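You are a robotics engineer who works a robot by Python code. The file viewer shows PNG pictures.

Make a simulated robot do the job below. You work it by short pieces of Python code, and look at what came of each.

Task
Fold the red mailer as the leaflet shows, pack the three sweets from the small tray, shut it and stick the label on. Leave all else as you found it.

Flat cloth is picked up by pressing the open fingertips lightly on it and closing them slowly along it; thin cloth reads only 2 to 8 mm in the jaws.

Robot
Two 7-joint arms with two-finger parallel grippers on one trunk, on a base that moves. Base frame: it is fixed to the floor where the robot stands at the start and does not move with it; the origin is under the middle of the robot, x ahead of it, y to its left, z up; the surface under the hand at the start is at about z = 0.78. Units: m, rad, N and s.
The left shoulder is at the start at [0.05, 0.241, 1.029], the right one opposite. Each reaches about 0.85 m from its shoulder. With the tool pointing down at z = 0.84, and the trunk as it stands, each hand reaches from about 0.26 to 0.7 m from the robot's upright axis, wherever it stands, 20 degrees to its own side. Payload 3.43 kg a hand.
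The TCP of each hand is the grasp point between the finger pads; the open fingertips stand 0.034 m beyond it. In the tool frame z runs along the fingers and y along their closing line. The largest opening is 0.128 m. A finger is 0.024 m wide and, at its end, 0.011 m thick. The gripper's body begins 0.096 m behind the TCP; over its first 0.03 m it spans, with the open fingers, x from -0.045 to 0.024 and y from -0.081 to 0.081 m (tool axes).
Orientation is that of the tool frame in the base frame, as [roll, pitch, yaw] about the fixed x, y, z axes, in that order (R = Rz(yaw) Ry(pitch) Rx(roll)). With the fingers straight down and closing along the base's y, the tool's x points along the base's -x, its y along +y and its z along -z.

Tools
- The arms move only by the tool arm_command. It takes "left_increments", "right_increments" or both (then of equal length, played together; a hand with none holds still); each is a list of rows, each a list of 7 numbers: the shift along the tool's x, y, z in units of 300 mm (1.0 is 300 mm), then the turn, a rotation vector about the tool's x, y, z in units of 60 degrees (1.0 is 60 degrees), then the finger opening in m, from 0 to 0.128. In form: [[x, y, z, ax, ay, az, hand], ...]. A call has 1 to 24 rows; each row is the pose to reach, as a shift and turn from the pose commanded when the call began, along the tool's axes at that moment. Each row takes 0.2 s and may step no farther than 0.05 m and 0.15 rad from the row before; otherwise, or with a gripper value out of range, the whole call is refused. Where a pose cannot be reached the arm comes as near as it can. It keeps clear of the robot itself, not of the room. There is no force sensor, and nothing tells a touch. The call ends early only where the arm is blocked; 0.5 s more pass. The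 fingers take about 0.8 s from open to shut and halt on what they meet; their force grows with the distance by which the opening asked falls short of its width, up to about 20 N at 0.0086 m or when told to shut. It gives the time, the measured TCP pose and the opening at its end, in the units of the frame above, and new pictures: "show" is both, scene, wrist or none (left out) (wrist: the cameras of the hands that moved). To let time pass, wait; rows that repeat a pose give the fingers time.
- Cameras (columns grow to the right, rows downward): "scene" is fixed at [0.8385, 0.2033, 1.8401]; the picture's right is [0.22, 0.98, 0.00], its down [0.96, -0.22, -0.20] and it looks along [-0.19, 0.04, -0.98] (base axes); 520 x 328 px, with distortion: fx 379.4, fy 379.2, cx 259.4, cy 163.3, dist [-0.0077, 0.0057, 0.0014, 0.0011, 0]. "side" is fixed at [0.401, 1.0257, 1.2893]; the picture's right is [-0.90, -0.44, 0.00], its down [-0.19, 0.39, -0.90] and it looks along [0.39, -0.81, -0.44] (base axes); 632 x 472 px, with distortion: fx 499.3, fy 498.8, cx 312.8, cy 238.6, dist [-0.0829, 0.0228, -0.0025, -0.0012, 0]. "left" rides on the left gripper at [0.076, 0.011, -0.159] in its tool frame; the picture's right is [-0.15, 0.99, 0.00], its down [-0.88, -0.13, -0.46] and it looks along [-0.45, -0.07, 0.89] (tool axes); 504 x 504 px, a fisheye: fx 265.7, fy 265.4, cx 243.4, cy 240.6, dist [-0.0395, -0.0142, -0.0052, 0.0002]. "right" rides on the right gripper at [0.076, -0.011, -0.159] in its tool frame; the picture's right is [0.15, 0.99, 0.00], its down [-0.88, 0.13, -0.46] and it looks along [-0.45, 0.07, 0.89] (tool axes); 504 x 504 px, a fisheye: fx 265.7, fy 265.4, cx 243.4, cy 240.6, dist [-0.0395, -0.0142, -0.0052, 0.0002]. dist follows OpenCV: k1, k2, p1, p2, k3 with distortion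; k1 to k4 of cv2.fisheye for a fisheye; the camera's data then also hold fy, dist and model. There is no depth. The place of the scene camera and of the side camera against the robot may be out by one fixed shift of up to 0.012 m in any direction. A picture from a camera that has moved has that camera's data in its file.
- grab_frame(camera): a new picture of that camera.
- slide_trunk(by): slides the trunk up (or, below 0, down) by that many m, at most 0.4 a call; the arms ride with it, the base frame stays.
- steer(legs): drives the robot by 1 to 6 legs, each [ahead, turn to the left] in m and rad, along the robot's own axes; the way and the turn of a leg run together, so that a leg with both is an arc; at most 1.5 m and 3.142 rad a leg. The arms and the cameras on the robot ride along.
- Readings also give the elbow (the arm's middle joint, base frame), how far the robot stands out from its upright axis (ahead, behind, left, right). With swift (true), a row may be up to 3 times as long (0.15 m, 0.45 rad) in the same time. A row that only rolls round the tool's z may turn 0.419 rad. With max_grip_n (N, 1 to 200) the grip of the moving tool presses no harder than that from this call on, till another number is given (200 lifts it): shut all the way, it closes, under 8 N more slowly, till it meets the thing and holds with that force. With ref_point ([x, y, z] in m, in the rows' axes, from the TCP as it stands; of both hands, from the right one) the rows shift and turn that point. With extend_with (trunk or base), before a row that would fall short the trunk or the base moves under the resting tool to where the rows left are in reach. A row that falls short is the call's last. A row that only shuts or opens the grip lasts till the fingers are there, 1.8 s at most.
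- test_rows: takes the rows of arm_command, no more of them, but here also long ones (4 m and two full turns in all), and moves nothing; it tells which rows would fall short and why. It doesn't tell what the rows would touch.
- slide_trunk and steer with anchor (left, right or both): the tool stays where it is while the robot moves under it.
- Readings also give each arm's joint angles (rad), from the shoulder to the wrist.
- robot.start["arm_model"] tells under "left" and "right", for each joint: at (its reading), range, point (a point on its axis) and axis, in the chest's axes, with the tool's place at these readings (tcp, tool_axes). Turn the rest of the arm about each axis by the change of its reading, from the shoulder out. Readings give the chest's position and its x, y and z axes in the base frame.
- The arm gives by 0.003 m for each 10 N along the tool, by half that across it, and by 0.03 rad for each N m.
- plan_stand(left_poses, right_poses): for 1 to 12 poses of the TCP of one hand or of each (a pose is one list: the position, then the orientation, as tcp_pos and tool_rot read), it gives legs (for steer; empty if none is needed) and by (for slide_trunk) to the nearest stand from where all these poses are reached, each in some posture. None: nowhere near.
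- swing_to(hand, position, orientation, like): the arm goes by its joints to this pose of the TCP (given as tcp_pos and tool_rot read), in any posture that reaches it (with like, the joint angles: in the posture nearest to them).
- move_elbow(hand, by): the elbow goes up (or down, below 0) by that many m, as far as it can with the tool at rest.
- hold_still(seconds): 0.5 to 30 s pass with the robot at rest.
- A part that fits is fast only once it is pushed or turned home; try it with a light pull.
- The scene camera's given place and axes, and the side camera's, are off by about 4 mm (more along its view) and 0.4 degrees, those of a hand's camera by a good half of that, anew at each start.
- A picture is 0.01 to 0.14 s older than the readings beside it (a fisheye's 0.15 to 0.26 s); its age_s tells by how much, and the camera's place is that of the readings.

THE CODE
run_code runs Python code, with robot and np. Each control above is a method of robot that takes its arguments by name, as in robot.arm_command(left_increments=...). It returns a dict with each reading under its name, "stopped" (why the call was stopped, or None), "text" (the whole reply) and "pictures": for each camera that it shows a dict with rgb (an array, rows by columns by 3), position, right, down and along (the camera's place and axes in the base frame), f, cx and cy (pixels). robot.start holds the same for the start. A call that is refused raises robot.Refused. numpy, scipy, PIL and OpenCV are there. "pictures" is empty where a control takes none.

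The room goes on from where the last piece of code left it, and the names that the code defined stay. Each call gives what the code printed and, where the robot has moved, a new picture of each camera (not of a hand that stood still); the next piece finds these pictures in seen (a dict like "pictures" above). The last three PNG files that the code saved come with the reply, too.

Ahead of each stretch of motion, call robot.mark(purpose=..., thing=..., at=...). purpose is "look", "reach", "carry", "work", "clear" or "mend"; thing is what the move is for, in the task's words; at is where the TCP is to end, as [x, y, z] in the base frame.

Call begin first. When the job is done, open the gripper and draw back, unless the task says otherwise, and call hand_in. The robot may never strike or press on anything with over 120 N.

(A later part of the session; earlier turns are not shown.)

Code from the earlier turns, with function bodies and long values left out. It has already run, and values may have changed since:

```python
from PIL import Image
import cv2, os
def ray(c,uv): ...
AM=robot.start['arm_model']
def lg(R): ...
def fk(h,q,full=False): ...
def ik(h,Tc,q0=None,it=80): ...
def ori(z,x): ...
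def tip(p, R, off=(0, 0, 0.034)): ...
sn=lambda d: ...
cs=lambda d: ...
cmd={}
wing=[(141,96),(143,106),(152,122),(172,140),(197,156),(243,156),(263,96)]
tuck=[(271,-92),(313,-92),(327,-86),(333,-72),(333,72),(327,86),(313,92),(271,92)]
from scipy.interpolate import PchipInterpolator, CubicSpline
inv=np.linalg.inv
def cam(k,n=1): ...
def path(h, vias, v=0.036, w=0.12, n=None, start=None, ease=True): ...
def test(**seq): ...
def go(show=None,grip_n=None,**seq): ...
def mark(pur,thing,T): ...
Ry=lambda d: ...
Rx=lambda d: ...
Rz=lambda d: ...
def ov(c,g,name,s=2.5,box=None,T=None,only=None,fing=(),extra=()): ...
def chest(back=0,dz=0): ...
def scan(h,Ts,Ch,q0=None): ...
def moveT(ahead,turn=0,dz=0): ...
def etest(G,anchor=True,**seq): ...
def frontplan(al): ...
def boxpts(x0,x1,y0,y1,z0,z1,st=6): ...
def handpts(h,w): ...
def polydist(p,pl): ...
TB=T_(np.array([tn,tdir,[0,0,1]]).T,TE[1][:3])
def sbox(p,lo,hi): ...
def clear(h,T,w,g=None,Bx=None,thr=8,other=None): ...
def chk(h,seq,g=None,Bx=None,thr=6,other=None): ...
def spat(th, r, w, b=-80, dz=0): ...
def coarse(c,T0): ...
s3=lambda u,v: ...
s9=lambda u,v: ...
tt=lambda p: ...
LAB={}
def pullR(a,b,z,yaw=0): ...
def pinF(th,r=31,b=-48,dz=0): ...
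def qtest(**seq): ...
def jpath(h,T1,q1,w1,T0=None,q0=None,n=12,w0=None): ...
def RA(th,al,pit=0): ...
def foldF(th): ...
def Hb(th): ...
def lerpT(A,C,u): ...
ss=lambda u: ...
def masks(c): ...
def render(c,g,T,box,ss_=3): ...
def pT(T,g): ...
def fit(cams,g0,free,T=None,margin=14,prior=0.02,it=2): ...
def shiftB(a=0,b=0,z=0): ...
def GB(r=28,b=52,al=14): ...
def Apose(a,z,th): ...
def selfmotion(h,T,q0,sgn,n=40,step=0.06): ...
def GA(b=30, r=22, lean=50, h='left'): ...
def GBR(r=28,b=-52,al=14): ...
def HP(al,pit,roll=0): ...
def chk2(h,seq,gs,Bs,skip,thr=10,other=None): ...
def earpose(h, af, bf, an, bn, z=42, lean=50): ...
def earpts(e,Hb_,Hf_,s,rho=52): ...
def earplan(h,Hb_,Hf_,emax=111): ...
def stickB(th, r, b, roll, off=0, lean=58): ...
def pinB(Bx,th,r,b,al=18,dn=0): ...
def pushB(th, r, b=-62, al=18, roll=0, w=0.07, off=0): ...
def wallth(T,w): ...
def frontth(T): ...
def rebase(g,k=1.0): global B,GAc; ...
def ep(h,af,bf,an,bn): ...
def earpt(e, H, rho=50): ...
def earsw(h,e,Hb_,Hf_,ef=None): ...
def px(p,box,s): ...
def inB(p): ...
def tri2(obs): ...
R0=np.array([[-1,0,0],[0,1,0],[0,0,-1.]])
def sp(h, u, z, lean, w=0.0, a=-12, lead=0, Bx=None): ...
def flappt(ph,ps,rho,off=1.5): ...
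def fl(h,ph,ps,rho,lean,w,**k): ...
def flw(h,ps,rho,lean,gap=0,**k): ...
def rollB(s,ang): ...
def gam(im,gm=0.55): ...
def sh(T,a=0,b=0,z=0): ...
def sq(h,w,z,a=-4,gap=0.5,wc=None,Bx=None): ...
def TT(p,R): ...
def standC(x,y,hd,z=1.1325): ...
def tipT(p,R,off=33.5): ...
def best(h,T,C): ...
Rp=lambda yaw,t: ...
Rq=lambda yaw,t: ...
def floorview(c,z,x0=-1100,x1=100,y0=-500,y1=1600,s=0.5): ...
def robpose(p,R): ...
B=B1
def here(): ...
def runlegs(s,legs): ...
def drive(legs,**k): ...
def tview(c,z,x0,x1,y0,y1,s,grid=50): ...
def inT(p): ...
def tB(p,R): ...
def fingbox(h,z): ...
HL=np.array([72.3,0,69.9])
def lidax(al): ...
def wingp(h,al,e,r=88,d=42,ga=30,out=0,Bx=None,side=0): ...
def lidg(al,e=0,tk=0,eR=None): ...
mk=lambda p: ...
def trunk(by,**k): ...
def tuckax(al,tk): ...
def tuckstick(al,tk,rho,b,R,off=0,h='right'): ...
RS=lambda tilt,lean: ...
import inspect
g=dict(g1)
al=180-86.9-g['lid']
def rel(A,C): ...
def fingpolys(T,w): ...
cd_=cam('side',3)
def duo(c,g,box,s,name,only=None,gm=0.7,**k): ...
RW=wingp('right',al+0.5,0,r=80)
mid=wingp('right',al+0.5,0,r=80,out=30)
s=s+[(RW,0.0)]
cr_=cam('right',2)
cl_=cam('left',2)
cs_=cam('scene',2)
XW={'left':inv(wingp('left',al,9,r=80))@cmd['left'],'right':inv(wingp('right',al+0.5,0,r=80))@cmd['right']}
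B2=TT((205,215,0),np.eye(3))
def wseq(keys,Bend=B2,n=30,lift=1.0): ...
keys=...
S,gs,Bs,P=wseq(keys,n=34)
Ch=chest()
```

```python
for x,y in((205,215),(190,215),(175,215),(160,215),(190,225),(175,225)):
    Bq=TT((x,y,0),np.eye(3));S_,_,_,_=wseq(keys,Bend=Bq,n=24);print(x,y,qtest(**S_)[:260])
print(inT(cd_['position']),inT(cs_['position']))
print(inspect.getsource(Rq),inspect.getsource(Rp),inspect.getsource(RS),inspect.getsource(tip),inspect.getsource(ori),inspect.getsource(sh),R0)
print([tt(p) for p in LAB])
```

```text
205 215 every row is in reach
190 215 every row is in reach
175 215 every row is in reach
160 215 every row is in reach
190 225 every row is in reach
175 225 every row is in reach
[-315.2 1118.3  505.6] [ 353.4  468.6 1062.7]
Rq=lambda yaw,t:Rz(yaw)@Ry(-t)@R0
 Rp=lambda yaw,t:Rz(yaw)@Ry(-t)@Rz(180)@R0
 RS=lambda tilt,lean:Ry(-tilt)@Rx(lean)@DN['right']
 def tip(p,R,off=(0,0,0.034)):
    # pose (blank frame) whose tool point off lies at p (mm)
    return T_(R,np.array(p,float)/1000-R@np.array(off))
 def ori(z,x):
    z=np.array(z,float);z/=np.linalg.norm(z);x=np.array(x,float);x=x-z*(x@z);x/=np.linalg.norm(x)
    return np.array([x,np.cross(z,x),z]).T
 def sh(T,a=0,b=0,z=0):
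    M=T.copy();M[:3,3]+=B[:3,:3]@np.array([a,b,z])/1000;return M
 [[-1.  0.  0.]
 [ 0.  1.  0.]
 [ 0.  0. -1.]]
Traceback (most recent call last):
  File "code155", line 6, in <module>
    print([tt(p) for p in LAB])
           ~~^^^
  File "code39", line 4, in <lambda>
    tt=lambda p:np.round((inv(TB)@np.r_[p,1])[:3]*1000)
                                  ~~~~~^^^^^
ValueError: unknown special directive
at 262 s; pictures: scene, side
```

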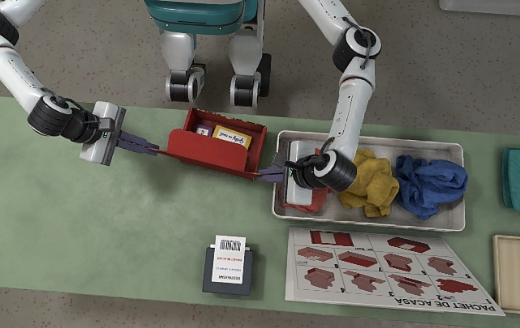

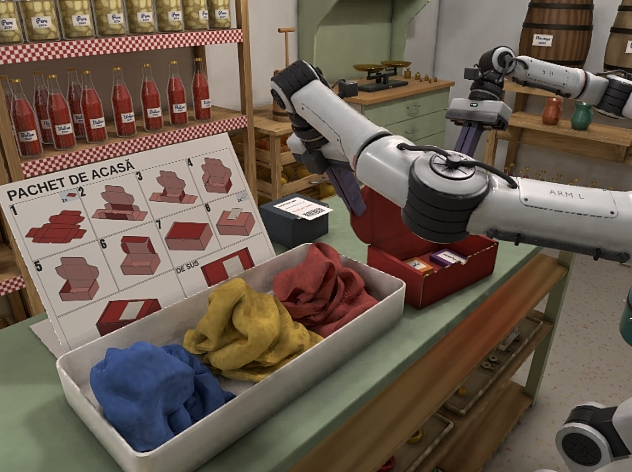

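```python
print({k:(tt(v) if np.shape(v)==(3,) else v) for k,v in LAB.items()})
def vcr(al,tk,rho=40,rB=75,b=10,Bx=None,out=0,dw=0,sx=-1,lean=0):
    c,t,no=tuckax(al,tk);rh,nh=lidax(al)
    A=c+rho*t+1.5*no;Bp=HL+rB*rh-1.5*nh;m=(A+Bp)/2;y=(Bp-A);w=np.linalg.norm(y);y/=w
    z=np.array([y[2],0,-y[0]])
    p=m+np.array([0,b,0])-z*out
    return ((B if Bx is None else Bx)@tip(p,ori(z,(0,sx,0)),(0,0,0.0335)),(w+dw)/1000)
def bst(phi,psi,b,w,Bx=None,zt=42,gap=1.0):
    # right hand behind the back wall; phi: lean of the hand toward the robot, psi: lean to the right
    R=Ry(-phi)@Rx(psi)@Rz(180)@R0
    F=handpts('right',w);P=(np.vstack([F['f+'],F['f-']])-[0,0,33.5])@R.T+[0,b,zt]
    m=P[:,2]<=71;a=73.8+gap-P[m,0].min()
    return ((B if Bx is None else Bx)@tip((a,b,zt),R,(0,0,0.0335)),w)
cr_path=[(43,61),(40,80),(36,93),(31,103),(26,104),(19,104)]
for x in (160,175,190):
    Bq=TT((x,220,0),np.eye(3));S_,gs_,Bs_,_=wseq(keys,Bend=Bq,n=24)
    oL=scan('left',[T for T,w in S_['left']],Ch);oR=scan('right',[T for T,w in S_['right']],Ch)
    print('x',x,'end',np.round(oL[-1][0],2),round(oL[-1][1],4),np.round(oR[-1][0],2),round(oR[-1][1],4))
    o=scan('left',[wingp('left',43,90,r=80,Bx=Bq,out=oo) for oo in(20,40,60)],Ch,oL[-1][0]);print(' out',np.round(o[-1][0],2),round(o[-1][1],4))
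    V=[vcr(a_,t_,Bx=Bq) for a_,t_ in cr_path]
    o=scan('left',[T for T,w in V],Ch,[1.8,.7,-1.6,1.7,-1.4,1.4,-.3])
    for (q,e,P),v in zip(o,V): print('  V',np.round(q,2),round(e,4),round(v[1],4),np.round(np.degrees(np.arcsin((inv(Bq)@v[0])[0,2]))))
    for phi,psi in((0,0),(0,15),(10,15),(15,10),(20,15)):
        T,w=bst(phi,psi,-25,0.1,Bq);q,e=ik('right',inv(Ch)@T,[1.9,.5,-1.6,1.3,-1.3,1.4,1.5],150)
        print('  bs',phi,psi,np.round(q,2),round(e,4),[[c for c in clear('right',T,w,lidg(a_,90,t_),Bq,0.5,v)] for (a_,t_),v in list(zip(cr_path,V))[::2]])
```

```text
{'lab nr': array([354., 353.,  77.]), 'lab nl': array([352., 430.,  78.]), 'lab fl': array([466., 430.,  78.]), 'lab fr': array([468., 353.,  77.]), 'disp nr': array([387., 331.,  74.]), 'disp nl': array([384., 451.,  77.]), 'disp fl': array([491., 451.,  76.]), 'disp fr': array([494., 333.,  75.])}
x 160 end [ 2.05  0.   -2.45  2.31 -2.69  1.75  2.68] 0.0 [ 2.06  0.06 -2.48  2.36 -2.75  1.73  2.68] 0.0
 out [ 2.08 -0.07 -2.39  2.5  -2.59  1.9   2.76] 0.0
  V [ 1.88 -0.19 -1.94  0.49 -0.85  1.91 -0.89] 0.0 0.0874 -19.0
  V [ 2.   -0.01 -1.95  0.95 -0.89  1.64 -0.7 ] 0.0 0.0787 -9.0
  V [ 2.07  0.07 -1.97  1.2  -0.97  1.45 -0.58] 0.0 0.0717 -1.0
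  V [ 2.13  0.11 -2.01  1.41 -1.07  1.29 -0.44] 0.0 0.0657 7.0
  V [ 2.17  0.13 -2.04  1.54 -1.15  1.19 -0.33] 0.0 0.0651 13.0
  V [ 2.23  0.12 -2.1   1.7  -1.29  1.06 -0.15] 0.0 0.0651 20.0
  bs 0 0 [ 1.68 -0.1  -1.7   0.52 -1.4   1.6   0.62] 0.0 [[('f-', 'hand', np.float64(17.2)), ('body', 'hand', np.float64(0.9))], [('body', 'hand', np.float64(0.8))], [('body', 'hand', np.float64(23.8))]]
  bs 0 15 [ 1.65  0.15 -1.62  0.79 -1.28  1.44  0.63] 0.0 [[('f-', 'hand', np.float64(12.4)), ('body', 'hand', np.float64(0.9))], [('body', 'hand', np.float64(5.6))], []]
  bs 10 15 [ 1.67  0.29 -1.65  1.11 -1.41  1.26  0.79] 0.0 [[('f-', 'hand', np.float64(0.9)), ('body', 'hand', np.float64(1.3))], [('f-', 'hand', np.float64(22.0)), ('body', 'hand', np.float64(0.7))], [('body', 'hand', np.float64(10.7))]]
  bs 15 10 [ 1.71  0.27 -1.71  1.2  -1.52  1.23  0.91] 0.0 [[('f-', 'hand', np.float64(1.2)), ('body', 'hand', np.float64(0.4)), ('cam', 'hand', np.float64(10.5))], [('f-', 'hand', np.float64(14.3)), ('body', 'hand', np.float64(0.7))], [('body', 'hand', np.float64(2.5))]]
  bs 20 15 [ 1.69  0.38 -1.7   1.34 -1.58  1.1   0.95] 0.0 [[('f-', 'hand', np.float64(1.1)), ('body', 'hand', np.float64(0.7))], [('f-', 'hand', np.float64(4.6)), ('body', 'hand', np.float64(0.9))], [('body', 'hand', np.float64(4.5))]]
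x 175 end [ 2.05  0.03 -2.46  2.27 -2.71  1.7   2.66] 0.0 [ 2.05  0.09 -2.49  2.32 -2.77  1.69  2.64] 0.0
 out [ 2.1  -0.05 -2.41  2.47 -2.61  1.84  2.74] 0.0
  V [ 1.83 -0.32 -2.02  0.17 -0.84  2.01 -1.04] 0.0085 0.0874 -19.0
  V [ 1.98 -0.06 -1.99  0.83 -0.86  1.66 -0.77] 0.0 0.0787 -9.0
  V [ 2.06  0.03 -2.02  1.12 -0.93  1.45 -0.64] 0.0 0.0717 -1.0
  V [ 2.13  0.08 -2.05  1.34 -1.03  1.28 -0.5 ] 0.0 0.0657 7.0
  V [ 2.18  0.1  -2.09  1.48 -1.11  1.17 -0.39] 0.0 0.0651 13.0
  V [ 2.24  0.09 -2.15  1.64 -1.24  1.03 -0.21] 0.0 0.0651 20.0
  bs 0 0 [ 1.65 -0.28 -1.68  0.13 -1.43  1.62  0.41] 0.0016 [[('f-', 'hand', np.float64(17.2)), ('body', 'hand', np.float64(0.9))], [('body', 'hand', np.float64(0.8))], [('body', 'hand', np.float64(23.8))]]
  bs 0 15 [ 1.64  0.07 -1.61  0.62 -1.28  1.47  0.54] 0.0 [[('f-', 'hand', np.float64(12.4)), ('body', 'hand', np.float64(0.9))], [('body', 'hand', np.float64(5.6))], []]
  bs 10 15 [ 1.66  0.24 -1.64  1.   -1.4   1.27  0.73] 0.0 [[('f-', 'hand', np.float64(0.9)), ('body', 'hand', np.float64(1.3))], [('f-', 'hand', np.float64(22.0)), ('body', 'hand', np.float64(0.7))], [('body', 'hand', np.float64(10.7))]]
  bs 15 10 [ 1.69  0.24 -1.7   1.1  -1.5   1.23  0.85] 0.0 [[('f-', 'hand', np.float64(1.2)), ('body', 'hand', np.float64(0.4)), ('cam', 'hand', np.float64(10.5))], [('f-', 'hand', np.float64(14.3)), ('body', 'hand', np.float64(0.7))], [('body', 'hand', np.float64(2.5))]]
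  bs 20 15 [ 1.68  0.34 -1.69  1.26 -1.56  1.1   0.89] 0.0 [[('f-', 'hand', np.float64(1.1)), ('body', 'hand', np.float64(0.7))], [('f-', 'hand', np.float64(4.6)), ('body', 'hand', np.float64(0.9))], [('body', 'hand', np.float64(4.5))]]
x 190 end [ 2.03  0.07 -2.45  2.23 -2.75  1.66  2.6 ] 0.0 [ 2.03  0.14 -2.47  2.28 -2.81  1.65  2.58] 0.0
 out [ 2.11 -0.02 -2.43  2.43 -2.65  1.79  2.71] 0.0
  V [ 1.8  -0.36 -1.92  0.07 -0.95  2.01 -1.08] 0.0178 0.0874 -19.0
  V [ 1.79 -0.4  -1.56  0.03 -1.41  1.96 -1.11] 0.0171 0.0787 -9.0
  V [ 1.79 -0.4  -1.57  0.03 -1.43  1.89 -1.12] 0.0456 0.0717 -1.0
  V [ 1.78 -0.4  -1.57  0.03 -1.47  1.83 -1.12] 0.0741 0.0657 7.0
  V [ 1.77 -0.4  -1.57  0.03 -1.49  1.79 -1.13] 0.0949 0.0651 13.0
  V [ 1.75 -0.4  -1.57  0.03 -1.52  1.73 -1.13] 0.1221 0.0651 20.0
  bs 0 0 [ 1.67 -0.17 -1.73  0.33 -1.36  1.59  0.51] 0.0148 [[('f-', 'hand', np.float64(17.2)), ('body', 'hand', np.float64(0.9))], [('body', 'hand', np.float64(0.8))], [('body', 'hand', np.float64(23.8))]]
  bs 0 15 [ 1.63 -0.06 -1.61  0.35 -1.27  1.51  0.41] 0.0 [[('f-', 'hand', np.float64(12.4)), ('body', 'hand', np.float64(0.9))], [('body', 'hand', np.float64(5.6))], []]
  bs 10 15 [ 1.65  0.19 -1.63  0.88 -1.39  1.28  0.66] 0.0 [[('f-', 'hand', np.float64(0.9)), ('body', 'hand', np.float64(1.3))], [('f-', 'hand', np.float64(22.0)), ('body', 'hand', np.float64(0.7))], [('body', 'hand', np.float64(10.7))]]
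  bs 15 10 [ 1.68  0.19 -1.69  1.   -1.49  1.24  0.79] 0.0 [[('f-', 'hand', np.float64(1.2)), ('body', 'hand', np.float64(0.4)), ('cam', 'hand', np.float64(10.5))], [('f-', 'hand', np.float64(14.3)), ('body', 'hand', np.float64(0.7))], [('body', 'hand', np.float64(2.5))]]
  bs 20 15 [ 1.66  0.31 -1.68  1.16 -1.54  1.11  0.83] 0.0 [[('f-', 'hand', np.float64(1.1)), ('body', 'hand', np.float64(0.7))], [('f-', 'hand', np.float64(4.6)), ('body', 'hand', np.float64(0.9))], [('body', 'hand', np.float64(4.5))]]
at 262 s; pictures: none, as the robot has not moved
```

```python
cr_path=[(43,61),(42,72),(38,86),(33,100),(28,104),(24,104)]
for x in (170,185):
    Bq=TT((x,220,0),np.eye(3));print('x',x)
    V=[vcr(a_,t_,rho=40,rB=114,Bx=Bq) for a_,t_ in cr_path]
    o=scan('left',[T for T,w in V],Ch,[1.8,.7,-1.6,1.7,-1.4,1.4,-.3])
    for (q,e,P),v,(a_,t_) in zip(o,V,cr_path): print('  V',np.round(q,2),round(e,4),round(v[1],4),np.round(np.degrees(np.arcsin((inv(Bq)@v[0])[0,2]))),[(c[0],c[1],float(c[2])) for c in clear('left',*v,lidg(a_,90,t_),Bq,6,(wingp('right',43,92,r=80,Bx=Bq),0.003) if a_>40 else None)])
    for phi,psi in((0,10),(5,10),(10,10)):
        T,w=bst(phi,psi,-5,0.1,Bq);q,e=ik('right',inv(Ch)@T,[1.9,.5,-1.6,1.3,-1.3,1.4,1.5],150)
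        print('  bs',phi,psi,np.round(q,2),round(e,4),[[(c[0],c[1],float(c[2])) for c in clear('right',T,w,lidg(a_,90,t_),Bq,0.5,v)] for (a_,t_),v in list(zip(cr_path,V))[2:]])
    for sx in(-1,1):
      for pit in (8,20):
        R=ori((cs(pit),0,-sn(pit)),(0,sx,0))
        for nm,p in(('pinch',(353+22,391.5,77.5)),('place',(x-57+22,200,85))):
            T=TB@tip(p,R,(0,0,0.0335));q,e=ik('left',inv(Ch)@T,o[-1][0],200);print('  ',sx,pit,nm,np.round(q,2),round(e,4),tt((Ch@np.r_[fk('left',q,True)[1][3],1])[:3]),[(c[0],c[1],float(c[2])) for c in clear('left',T,0.01,lidg(0,90,90),Bq,8)])
```

```text
x 170
  V [ 1.96  0.09 -1.69  1.14 -1.16  1.67 -0.53] 0.0 0.0542 -2.0 [('f+', 'tuck', -0.5), ('f-', 'lid', -0.4)]
  V [ 2.    0.16 -1.72  1.37 -1.26  1.54 -0.39] 0.0 0.0517 7.0 [('f+', 'tuck', -0.4), ('f-', 'lid', -0.2)]
  V [ 2.07  0.22 -1.78  1.68 -1.47  1.37 -0.13] 0.0 0.0479 22.0 [('f+', 'tuck', -0.4), ('f-', 'lid', -0.2)]
  V [ 2.14  0.2  -1.9   1.96 -1.78  1.28  0.23] 0.0 0.0436 38.0 [('f+', 'tuck', -0.3), ('f-', 'lid', -0.0)]
  V [ 2.15  0.15 -1.97  2.07 -1.98  1.31  0.45] 0.0 0.0423 46.0 [('f+', 'tuck', -0.5), ('f-', 'lid', -0.3), ('f-', 'tuck', 5.3)]
  V [ 2.14  0.11 -2.01  2.12 -2.08  1.35  0.56] 0.0 0.0423 50.0 [('f+', 'tuck', -0.5), ('f-', 'lid', -0.3), ('f-', 'tuck', 5.3)]
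  bs 0 10 [ 1.66 -0.05 -1.65  0.52 -1.31  1.51  0.57] 0.0 [[], [], [], []]
  bs 5 10 [ 1.67  0.06 -1.66  0.77 -1.36  1.4   0.69] 0.0 [[], [], [], []]
  bs 10 10 [ 1.68  0.13 -1.68  0.95 -1.43  1.31  0.79] 0.0 [[('body', 'hand', 14.0)], [], [], []]
   -1 8 pinch [ 1.92  0.18 -2.57  1.56 -2.86  1.06  0.84] 0.0334 [-20. 515. 359.] [('f+', 'disp', -16.4), ('f-', 'disp', 4.4), ('cam', 'lid', 0.9), ('cam', 'wL', 2.6), ('cam', 'oL', 1.6), ('cam', 'iL', 0.9)]
   -1 8 place [ 1.89 -0.28 -2.29  2.02 -2.6   1.86  0.99] 0.0 [-31. 370. 349.] [('f+', 'front', 2.3), ('f+', 'lid', -1.3), ('f+', 'tuck', 1.5)]
   -1 20 pinch [ 1.94  0.35 -2.47  1.6  -2.86  0.86  0.67] 0.0 [-33. 563. 363.] [('f+', 'disp', -15.7), ('f-', 'disp', 4.0)]
   -1 20 place [ 1.91 -0.12 -2.12  2.07 -2.5   1.71  0.8 ] 0.0 [-22. 416. 363.] [('f+', 'lid', -1.4), ('f+', 'tuck', 6.0)]
   1 8 pinch [ 0.44 -0.4   0.28  1.56 -2.86  0.5   0.84] 0.0298 [-175.  353.   18.] [('f+', 'disp', 4.4), ('f-', 'disp', -16.4), ('cam', 'tray', -5.5), ('cam', 'cloths', -5.5)]
   1 8 place [ 1.36  0.16 -1.52  2.08 -2.86  1.89  3.  ] 0.1041 [-12. 499. 206.] [('f-', 'front', 2.3), ('f-', 'lid', -1.3), ('f-', 'tuck', 1.5)]
   1 20 pinch [ 1.41  0.61 -1.6   1.58 -2.86  0.98  3.  ] 0.0164 [-52. 630. 227.] [('f+', 'disp', 4.0), ('f-', 'disp', -15.7)]
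   1 20 place [ 1.28  0.15 -1.44  2.07 -2.86  1.91  3.  ] 0.0607 [-18. 496. 183.] [('f-', 'lid', -1.4), ('f-', 'tuck', 6.0)]
x 185
  V [ 1.95  0.06 -1.71  1.05 -1.16  1.68 -0.59] 0.0 0.0542 -2.0 [('f+', 'tuck', -0.5), ('f-', 'lid', -0.4)]
  V [ 2.    0.14 -1.74  1.29 -1.25  1.54 -0.45] 0.0 0.0517 7.0 [('f+', 'tuck', -0.4), ('f-', 'lid', -0.2)]
  V [ 2.07  0.21 -1.81  1.63 -1.46  1.36 -0.18] 0.0 0.0479 22.0 [('f+', 'tuck', -0.4), ('f-', 'lid', -0.2)]
  V [ 2.15  0.2  -1.92  1.91 -1.78  1.25  0.19] 0.0 0.0436 38.0 [('f+', 'tuck', -0.3), ('f-', 'lid', -0.0)]
  V [ 2.16  0.15 -2.    2.03 -1.98  1.27  0.41] 0.0 0.0423 46.0 [('f+', 'tuck', -0.5), ('f-', 'lid', -0.3), ('f-', 'tuck', 5.3)]
  V [ 2.14  0.11 -2.03  2.07 -2.08  1.31  0.53] 0.0 0.0423 50.0 [('f+', 'tuck', -0.5), ('f-', 'lid', -0.3), ('f-', 'tuck', 5.3)]
  bs 0 10 [ 1.64 -0.23 -1.63  0.13 -1.33  1.56  0.37] 0.0022 [[], [], [], []]
  bs 5 10 [ 1.66 -0.02 -1.66  0.6  -1.35  1.42  0.6 ] 0.0 [[], [], [], []]
  bs 10 10 [ 1.67  0.08 -1.67  0.82 -1.42  1.33  0.72] 0.0 [[('body', 'hand', 14.0)], [], [], []]
   -1 8 pinch [ 1.92  0.18 -2.57  1.56 -2.86  1.06  0.84] 0.0334 [-20. 515. 359.] [('f+', 'disp', -16.4), ('f-', 'disp', 4.4), ('cam', 'lid', 0.9), ('cam', 'wL', 2.6), ('cam', 'oL', 1.6), ('cam', 'iL', 0.9)]
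   -1 8 place [ 1.89 -0.26 -2.3   1.99 -2.63  1.82  0.96] 0.0 [-29. 377. 349.] [('f+', 'front', 2.3), ('f+', 'lid', -1.3), ('f+', 'tuck', 1.5)]
   -1 20 pinch [ 1.94  0.35 -2.47  1.6  -2.86  0.86  0.67] 0.0 [-33. 563. 363.] [('f+', 'disp', -15.7), ('f-', 'disp', 4.0)]
   -1 20 place [ 1.9  -0.09 -2.13  2.04 -2.53  1.68  0.77] 0.0 [-21. 424. 360.] [('f+', 'lid', -1.4), ('f+', 'tuck', 6.0)]
   1 8 pinch [ 0.44 -0.4   0.28  1.56 -2.86  0.5   0.84] 0.0298 [-175.  353.   18.] [('f+', 'disp', 4.4), ('f-', 'disp', -16.4), ('cam', 'tray', -5.5), ('cam', 'cloths', -5.5)]
   1 8 place [ 1.37  0.17 -1.53  2.05 -2.86  1.84  3.  ] 0.1018 [-12. 502. 209.] [('f-', 'front', 2.3), ('f-', 'lid', -1.3), ('f-', 'tuck', 1.5)]
   1 20 pinch [ 1.41  0.61 -1.6   1.58 -2.86  0.98  3.  ] 0.0164 [-52. 630. 227.] [('f+', 'disp', 4.0), ('f-', 'disp', -15.7)]
   1 20 place [ 1.29  0.16 -1.45  2.03 -2.86  1.86  3.  ] 0.058 [-17. 500. 186.] [('f-', 'lid', -1.4), ('f-', 'tuck', 6.0)]
at 262 s; pictures: none, as the robot has not moved
```

```python
B2=TT((172,208,0),np.eye(3))
keys1=[(al,9,0,0),(al,27,23,0),(93,47,46,0.02),(90,69,69,.15),(84,87,87,.4),(73,92,92,.8),(62,92,92,1)]
S,gs,Bs,P=wseq(keys1,Bend=B2,n=24)
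S2={h:[(wingp(h,a_,92,r=80,Bx=B2)@XW[h],0.0) for a_ in(58,54,50,46,43)] for h in S}
t=qtest(**{h:S[h]+S2[h] for h in S});print(t)
chk2('left',S['left'],gs,Bs,('wL',),thr=8);chk2('right',S['right'],gs,Bs,('wR',),thr=8)
# box against tray/table edge on the way
for Bx in Bs[::4]: print([list(tt((Bx@np.array([a_/1000,b_/1000,0,1]))[:3])[:2]) for a_,b_ in((-72,109),(73,109),(-72,-109))])
for h in S:
    q=[(cmd[h],0)]+S[h];print(max(np.linalg.norm(a[0][:3,3]-b[0][:3,3]) for a,b in zip(q,q[1:])),max(np.linalg.norm(lg(a[0][:3,:3].T@b[0][:3,:3])) for a,b in zip(q,q[1:])))
```

```text
every row is in reach
[[np.float64(55.0), np.float64(463.0)], [np.float64(198.0), np.float64(437.0)], [np.float64(17.0), np.float64(248.0)]]
[[np.float64(55.0), np.float64(463.0)], [np.float64(198.0), np.float64(437.0)], [np.float64(17.0), np.float64(248.0)]]
[[np.float64(56.0), np.float64(461.0)], [np.float64(198.0), np.float64(435.0)], [np.float64(18.0), np.float64(246.0)]]
[[np.float64(61.0), np.float64(442.0)], [np.float64(205.0), np.float64(420.0)], [np.float64(28.0), np.float64(227.0)]]
[[np.float64(76.0), np.float64(393.0)], [np.float64(221.0), np.float64(380.0)], [np.float64(56.0), np.float64(176.0)]]
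[[np.float64(92.0), np.float64(344.0)], [np.float64(236.0), np.float64(340.0)], [np.float64(84.0), np.float64(126.0)]]
0.017839505975936858 0.14558554468188886
0.011804215940619332 0.11479798476576493
at 262 s; pictures: scene, side
```

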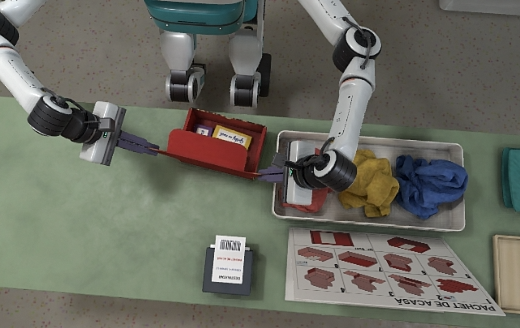

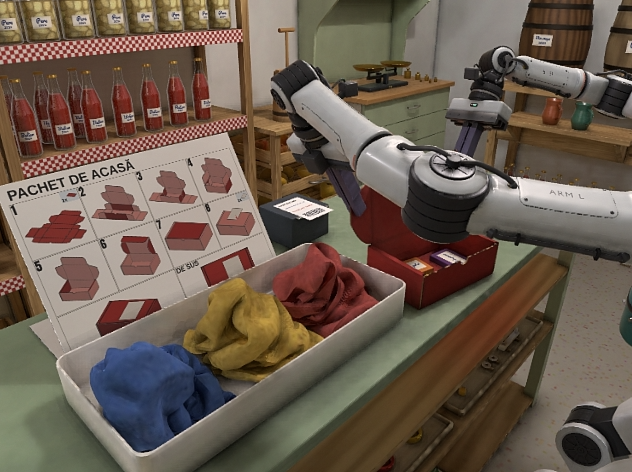

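```python
S,gs,Bs,P=wseq(keys1,Bend=B2,n=40)
mark('work','fold both wings of the mailer lid inward',S['right'][-1][0])
go(**S)
B=B2.copy();g=lidg(62,92,61)
cs_,cd_,cl_,cr_=cam('scene',2),cam('side',2),cam('left',2),cam('right',2)
ov(cl_,g,'a.png',s=2,fing=('left',));ov(cr_,g,'b.png',s=2,fing=('right',))
ov(cs_,g,'c.png',s=5,box=(90,80,280,220),fing=('right','left'))
```

```text
left tcp [ 44.3 -32.4 140.9] err [ 0.2 -0.4  1.3] rot [-0.3  0.4  0.1] w 0.0021 q [ 1.66  0.48 -1.67  2.2  -2.55  1.68  1.77] elb [-177.  220.  291.]
right tcp [  74.3 -219.2  138.1] err [-0.1 -0.2 -0.5] rot [-0.4  0.2  0.2] w 0.0023 q [ 2.02  0.55 -2.03  2.29 -2.43  1.42  1.96] elb [ -79. -524.  380.]
at 271 s; pictures: scene, right, left, side, a.png, b.png, c.png
```

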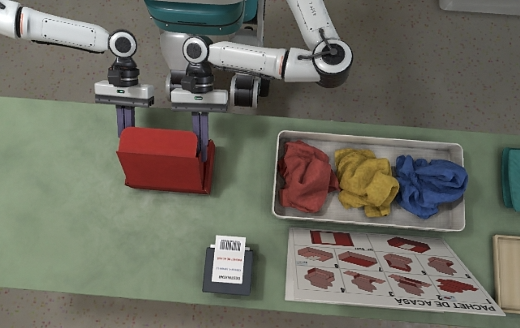

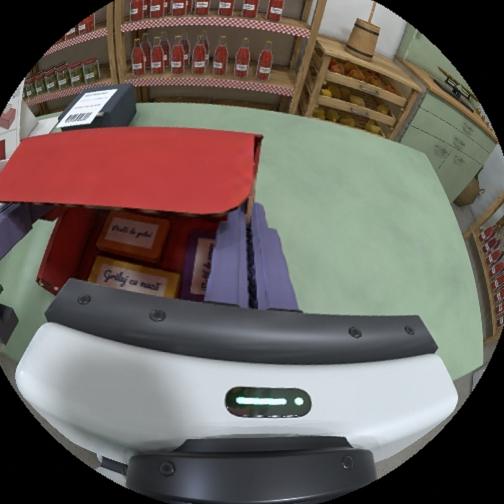

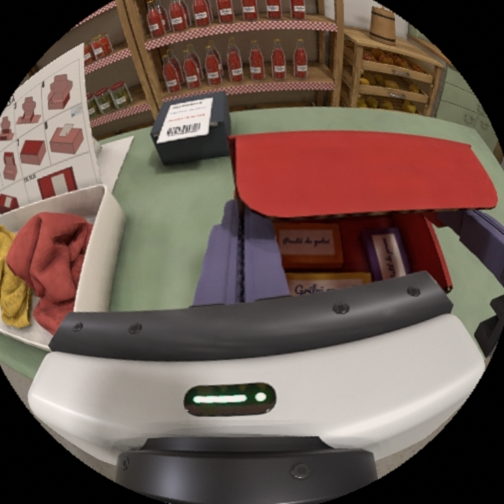

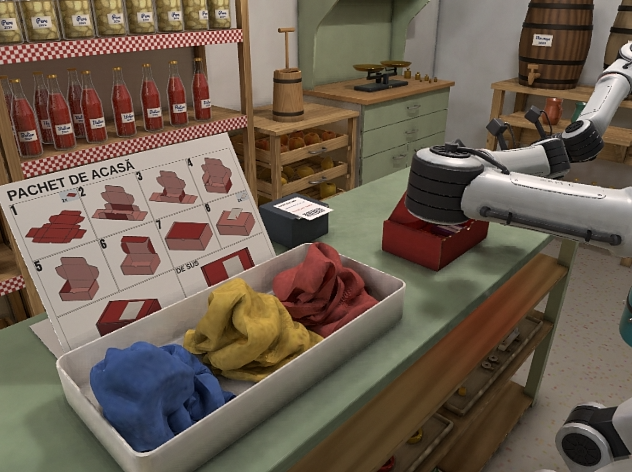

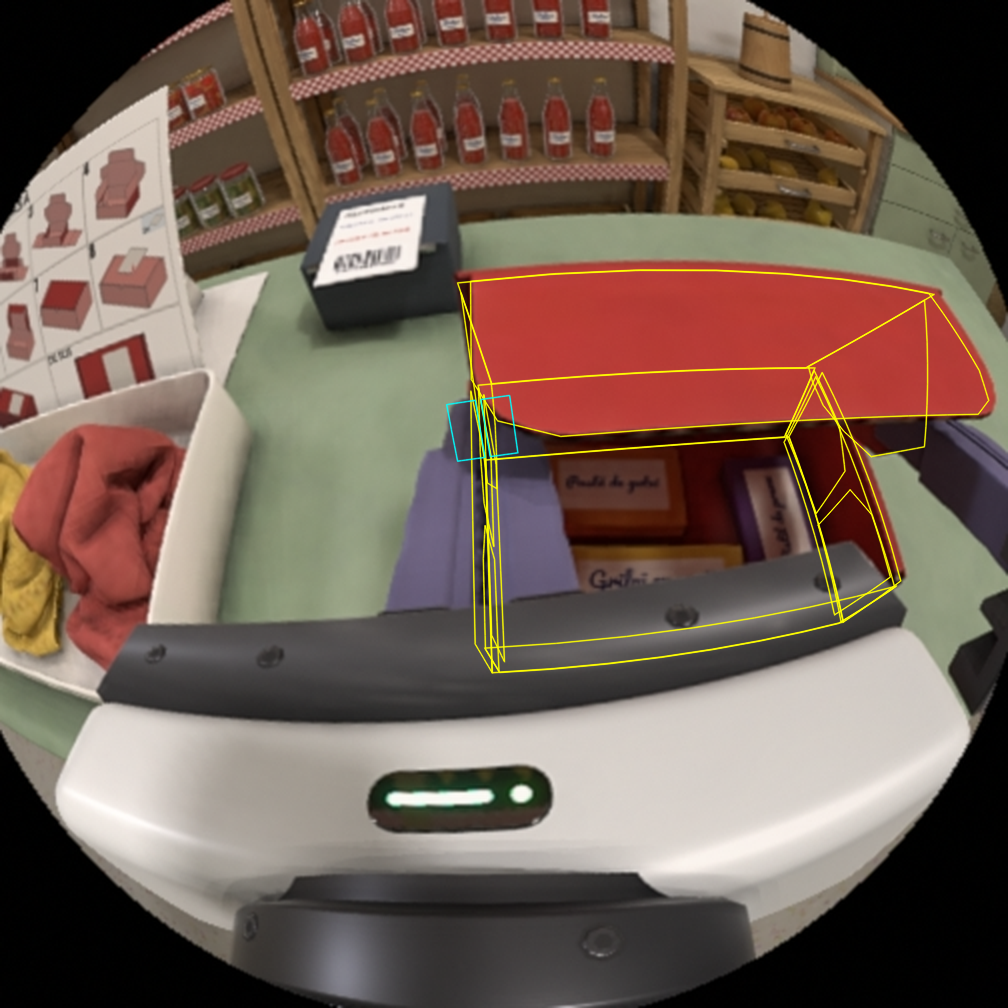

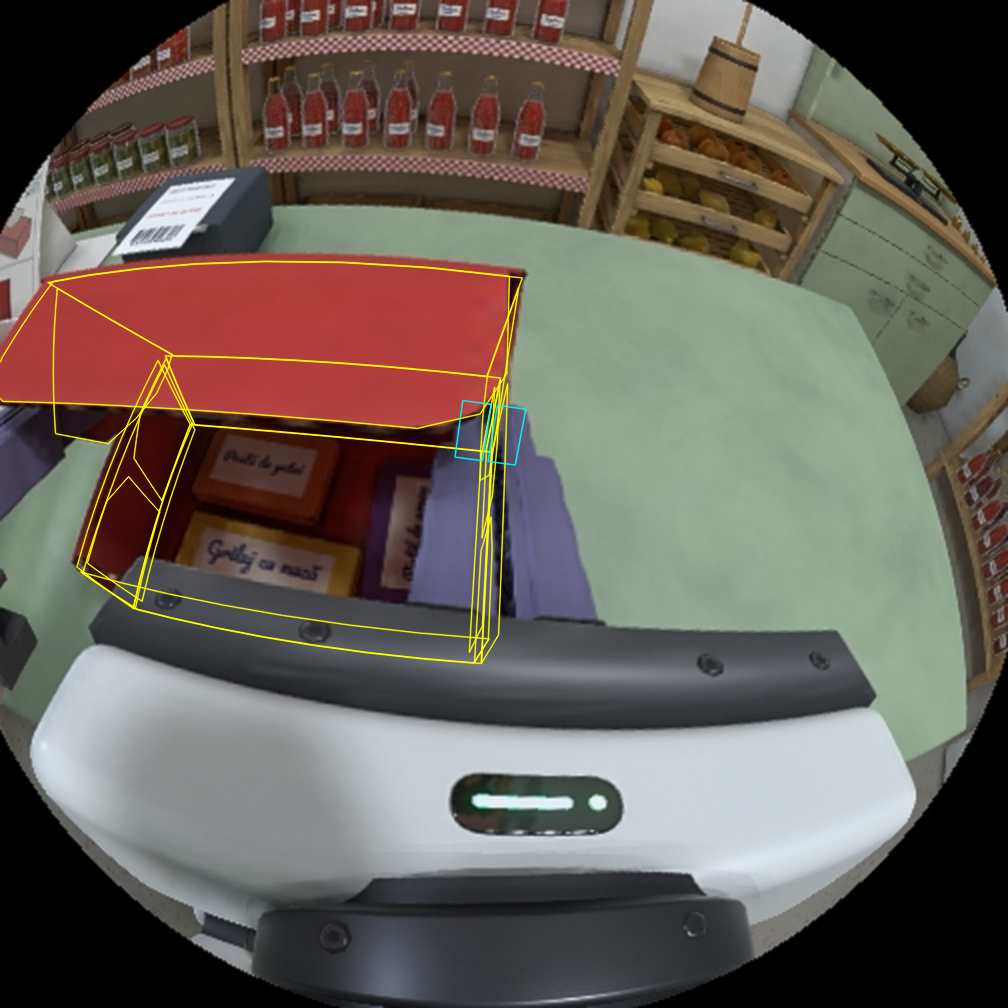

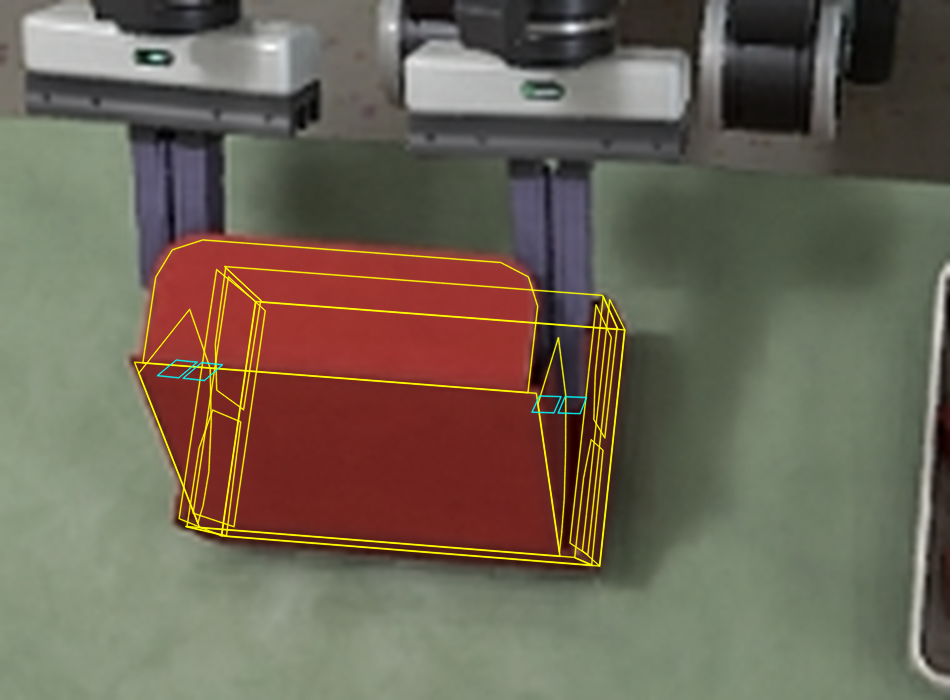

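```python
S2={h:[(wingp(h,a_,92,r=80)@XW[h],0.0) for a_ in(60.5,58,55.5,53,50.5,48,45.5,43.5,42.3,42)] for h in S}
print(qtest(**S2))
mark('work','lower the lid so the wings go inside the side walls',S2['right'][-1][0])
go(**S2)
g=lidg(42,92,61)
cs_,cd_,cl_,cr_=cam('scene',2),cam('side',2),cam('left',2),cam('right',2)
duo(cl_,g,(300,130,504,330),4,'a.png',gm=0.55);duo(cr_,g,(0,130,200,330),4,'b.png',gm=0.55)
duo(cd_,g,(360,160,520,290),5,'c.png')
```

```text
every row is in reach
left tcp [-45.1  96.  102.1] err [0.2 0.5 0.8] rot [-0.1 -0.1 -0. ] w 0.0021 q [ 1.86  0.17 -2.29  2.26 -2.86  1.82  2.41] elb [-187.  299.  339.]
right tcp [-47.  -93.7  99.8] err [0.9 0.3 0.6] rot [-0.   0.1 -0. ] w 0.0023 q [ 2.    0.18 -2.48  2.35 -2.86  1.73  2.58] elb [-201. -263.  382.]
at 273 s; pictures: scene, right, left, side, a.png, b.png, c.png
```

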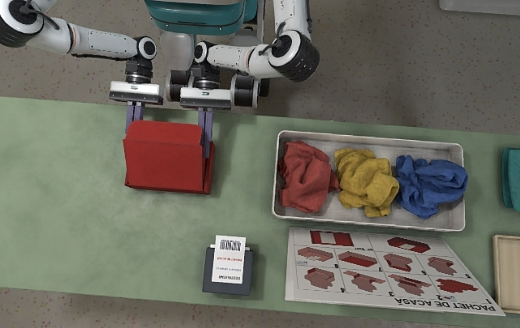

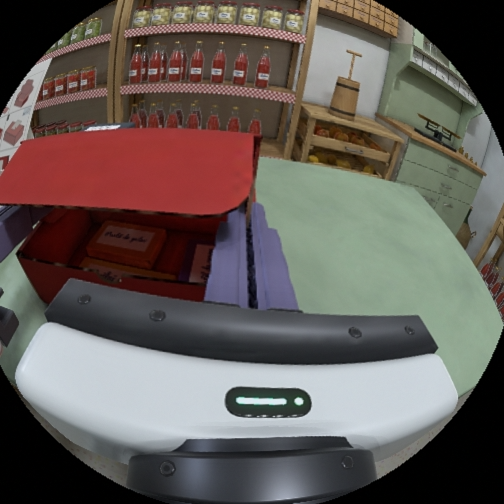

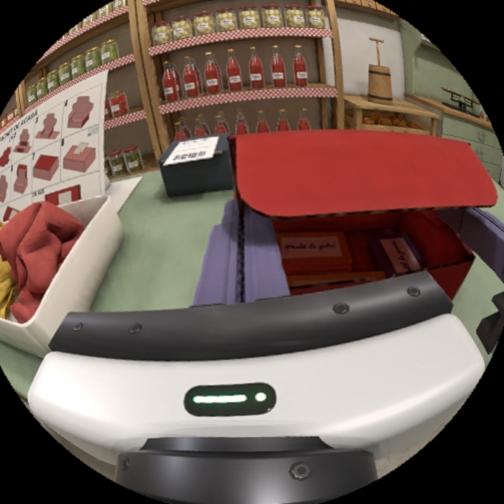

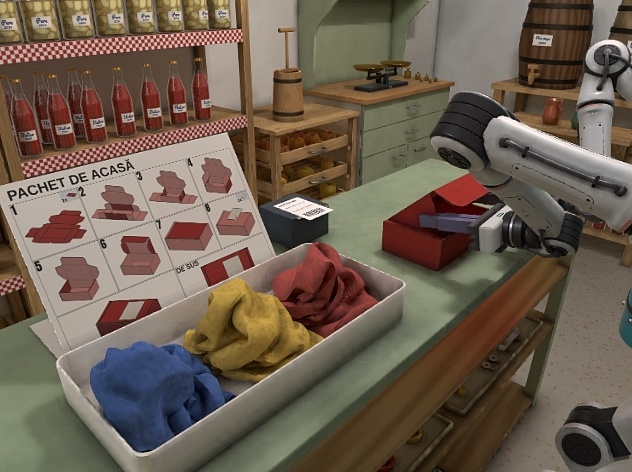

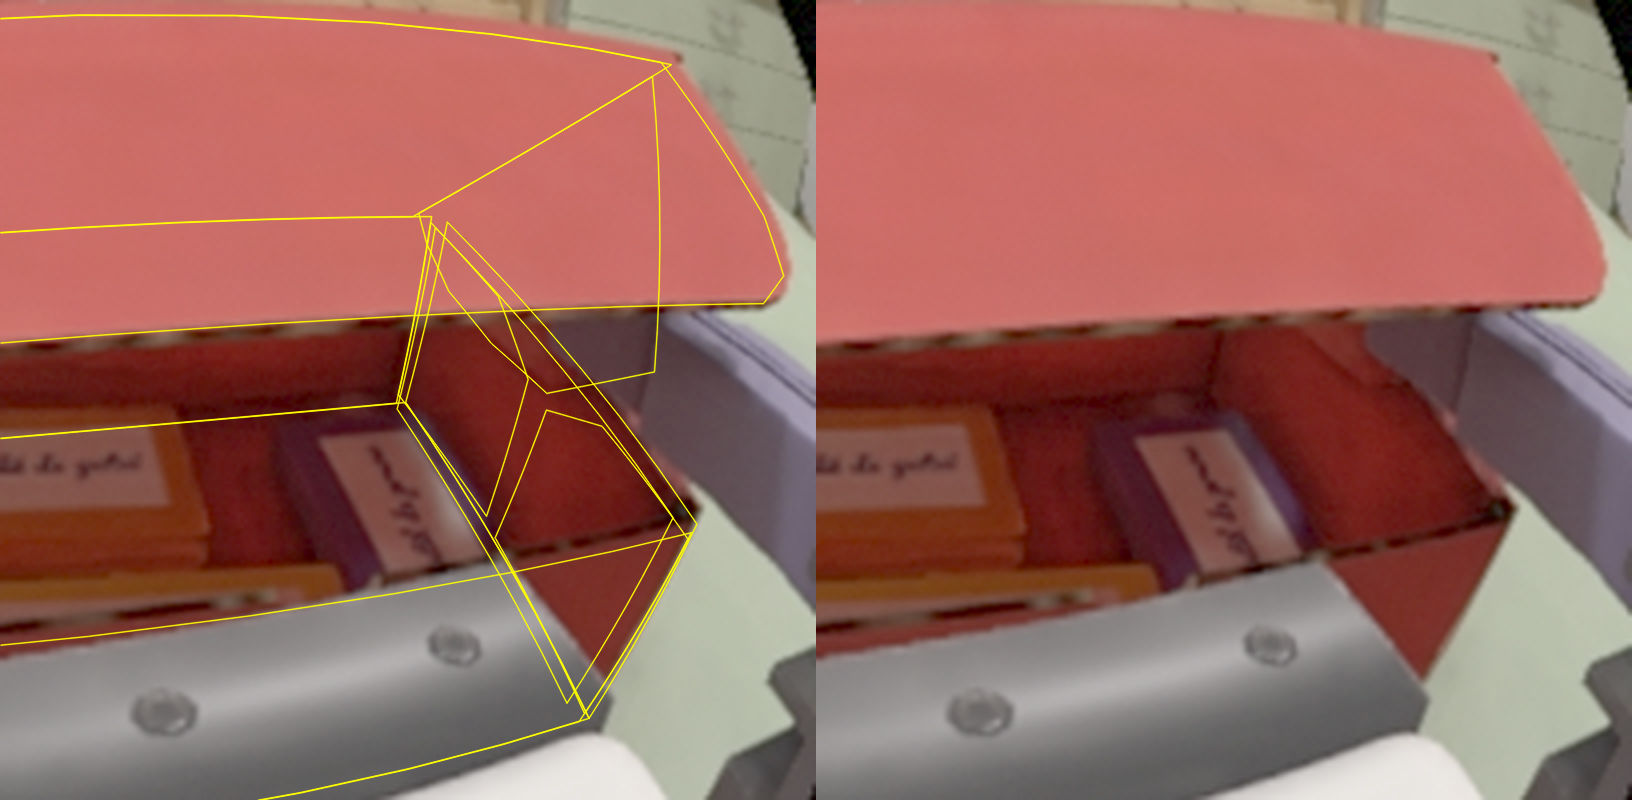

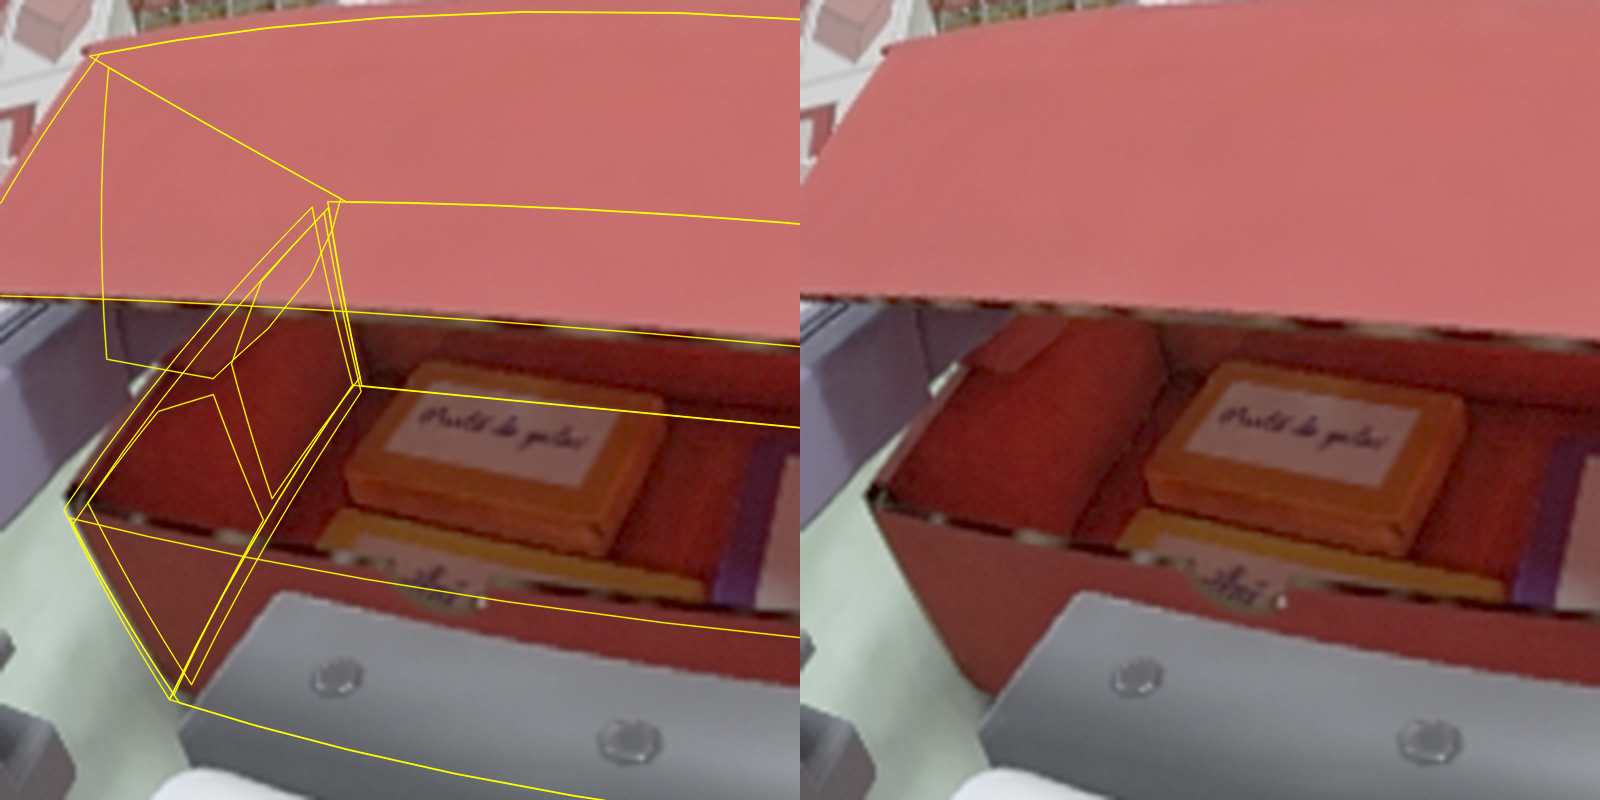

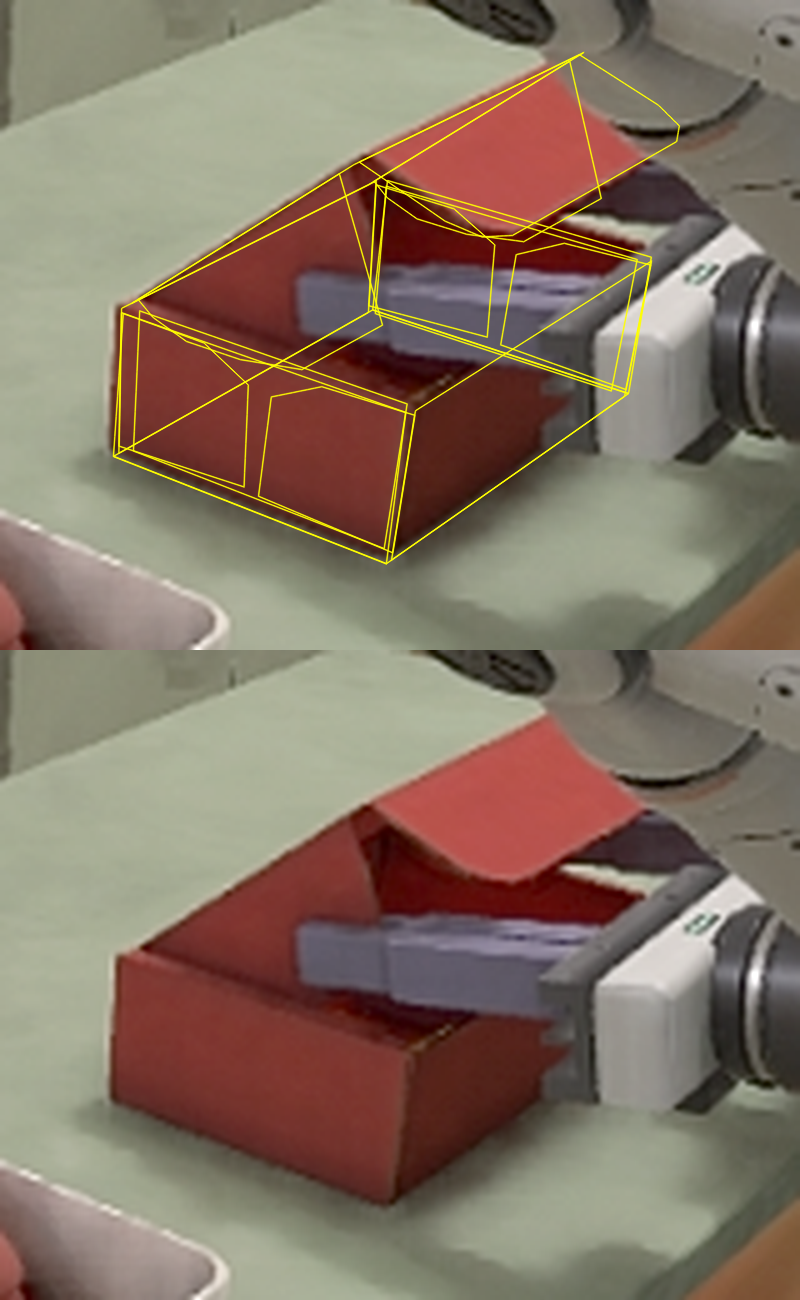

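```python
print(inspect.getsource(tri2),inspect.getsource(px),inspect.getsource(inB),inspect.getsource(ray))
g2=fit([cs_,cd_],dict(g,da=0,db=0,yaw=0),['da','db','yaw','lid','tuck'])
# corner points seen by both hand cameras
def zoom(c,box,s,name,gm=0.6,step=10):
    im=Image.fromarray((255*(c['rgb']/255.)**gm).astype(np.uint8)).crop(box).resize(((box[2]-box[0])*s,(box[3]-box[1])*s),Image.LANCZOS);a=np.array(im)
    for x in range((box[0]//step+1)*step,box[2],step):
        X=int((x-box[0]+.5)*s);a[:8,X]=255;cv2.putText(a,str(x),(X-12,20),0,0.35,(255,255,0),1)
    for y in range((box[1]//step+1)*step,box[3],step):
        Y=int((y-box[1]+.5)*s);a[Y,:8]=255;cv2.putText(a,str(y),(10,Y+4),0,0.35,(255,255,0),1)
    Image.fromarray(a).save(name)
# lines along b: intersect each camera's edge rays with planes, in the (a,z) plane
def azray(c,u,v):
    r=ray(c,u,v) if len(inspect.signature(ray).parameters)==3 else ray(c,(u,v))
    return r
zoom(cl_,(220,110,504,310),4,'a.png');zoom(cr_,(0,110,284,310),4,'b.png')
```

```text
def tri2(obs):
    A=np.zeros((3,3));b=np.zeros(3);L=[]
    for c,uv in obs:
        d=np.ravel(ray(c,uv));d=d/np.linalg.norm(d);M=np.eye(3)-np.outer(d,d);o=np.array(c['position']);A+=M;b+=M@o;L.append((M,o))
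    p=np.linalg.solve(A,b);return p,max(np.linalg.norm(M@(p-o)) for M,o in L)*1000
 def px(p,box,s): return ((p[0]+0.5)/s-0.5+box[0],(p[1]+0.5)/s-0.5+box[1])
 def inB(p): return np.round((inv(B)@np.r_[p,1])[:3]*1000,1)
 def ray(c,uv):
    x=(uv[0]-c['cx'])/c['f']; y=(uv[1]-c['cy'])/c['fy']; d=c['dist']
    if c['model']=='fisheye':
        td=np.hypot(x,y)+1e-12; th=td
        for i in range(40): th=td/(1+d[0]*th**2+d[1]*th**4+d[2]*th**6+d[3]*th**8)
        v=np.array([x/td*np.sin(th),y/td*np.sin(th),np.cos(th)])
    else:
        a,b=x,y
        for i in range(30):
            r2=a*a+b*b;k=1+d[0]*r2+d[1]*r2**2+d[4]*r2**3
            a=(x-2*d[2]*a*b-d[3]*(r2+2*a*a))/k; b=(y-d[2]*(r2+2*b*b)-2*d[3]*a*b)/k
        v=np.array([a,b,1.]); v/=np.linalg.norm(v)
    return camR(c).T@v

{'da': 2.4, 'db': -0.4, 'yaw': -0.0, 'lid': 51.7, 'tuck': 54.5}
at 273 s; pictures: a.png, b.png
```

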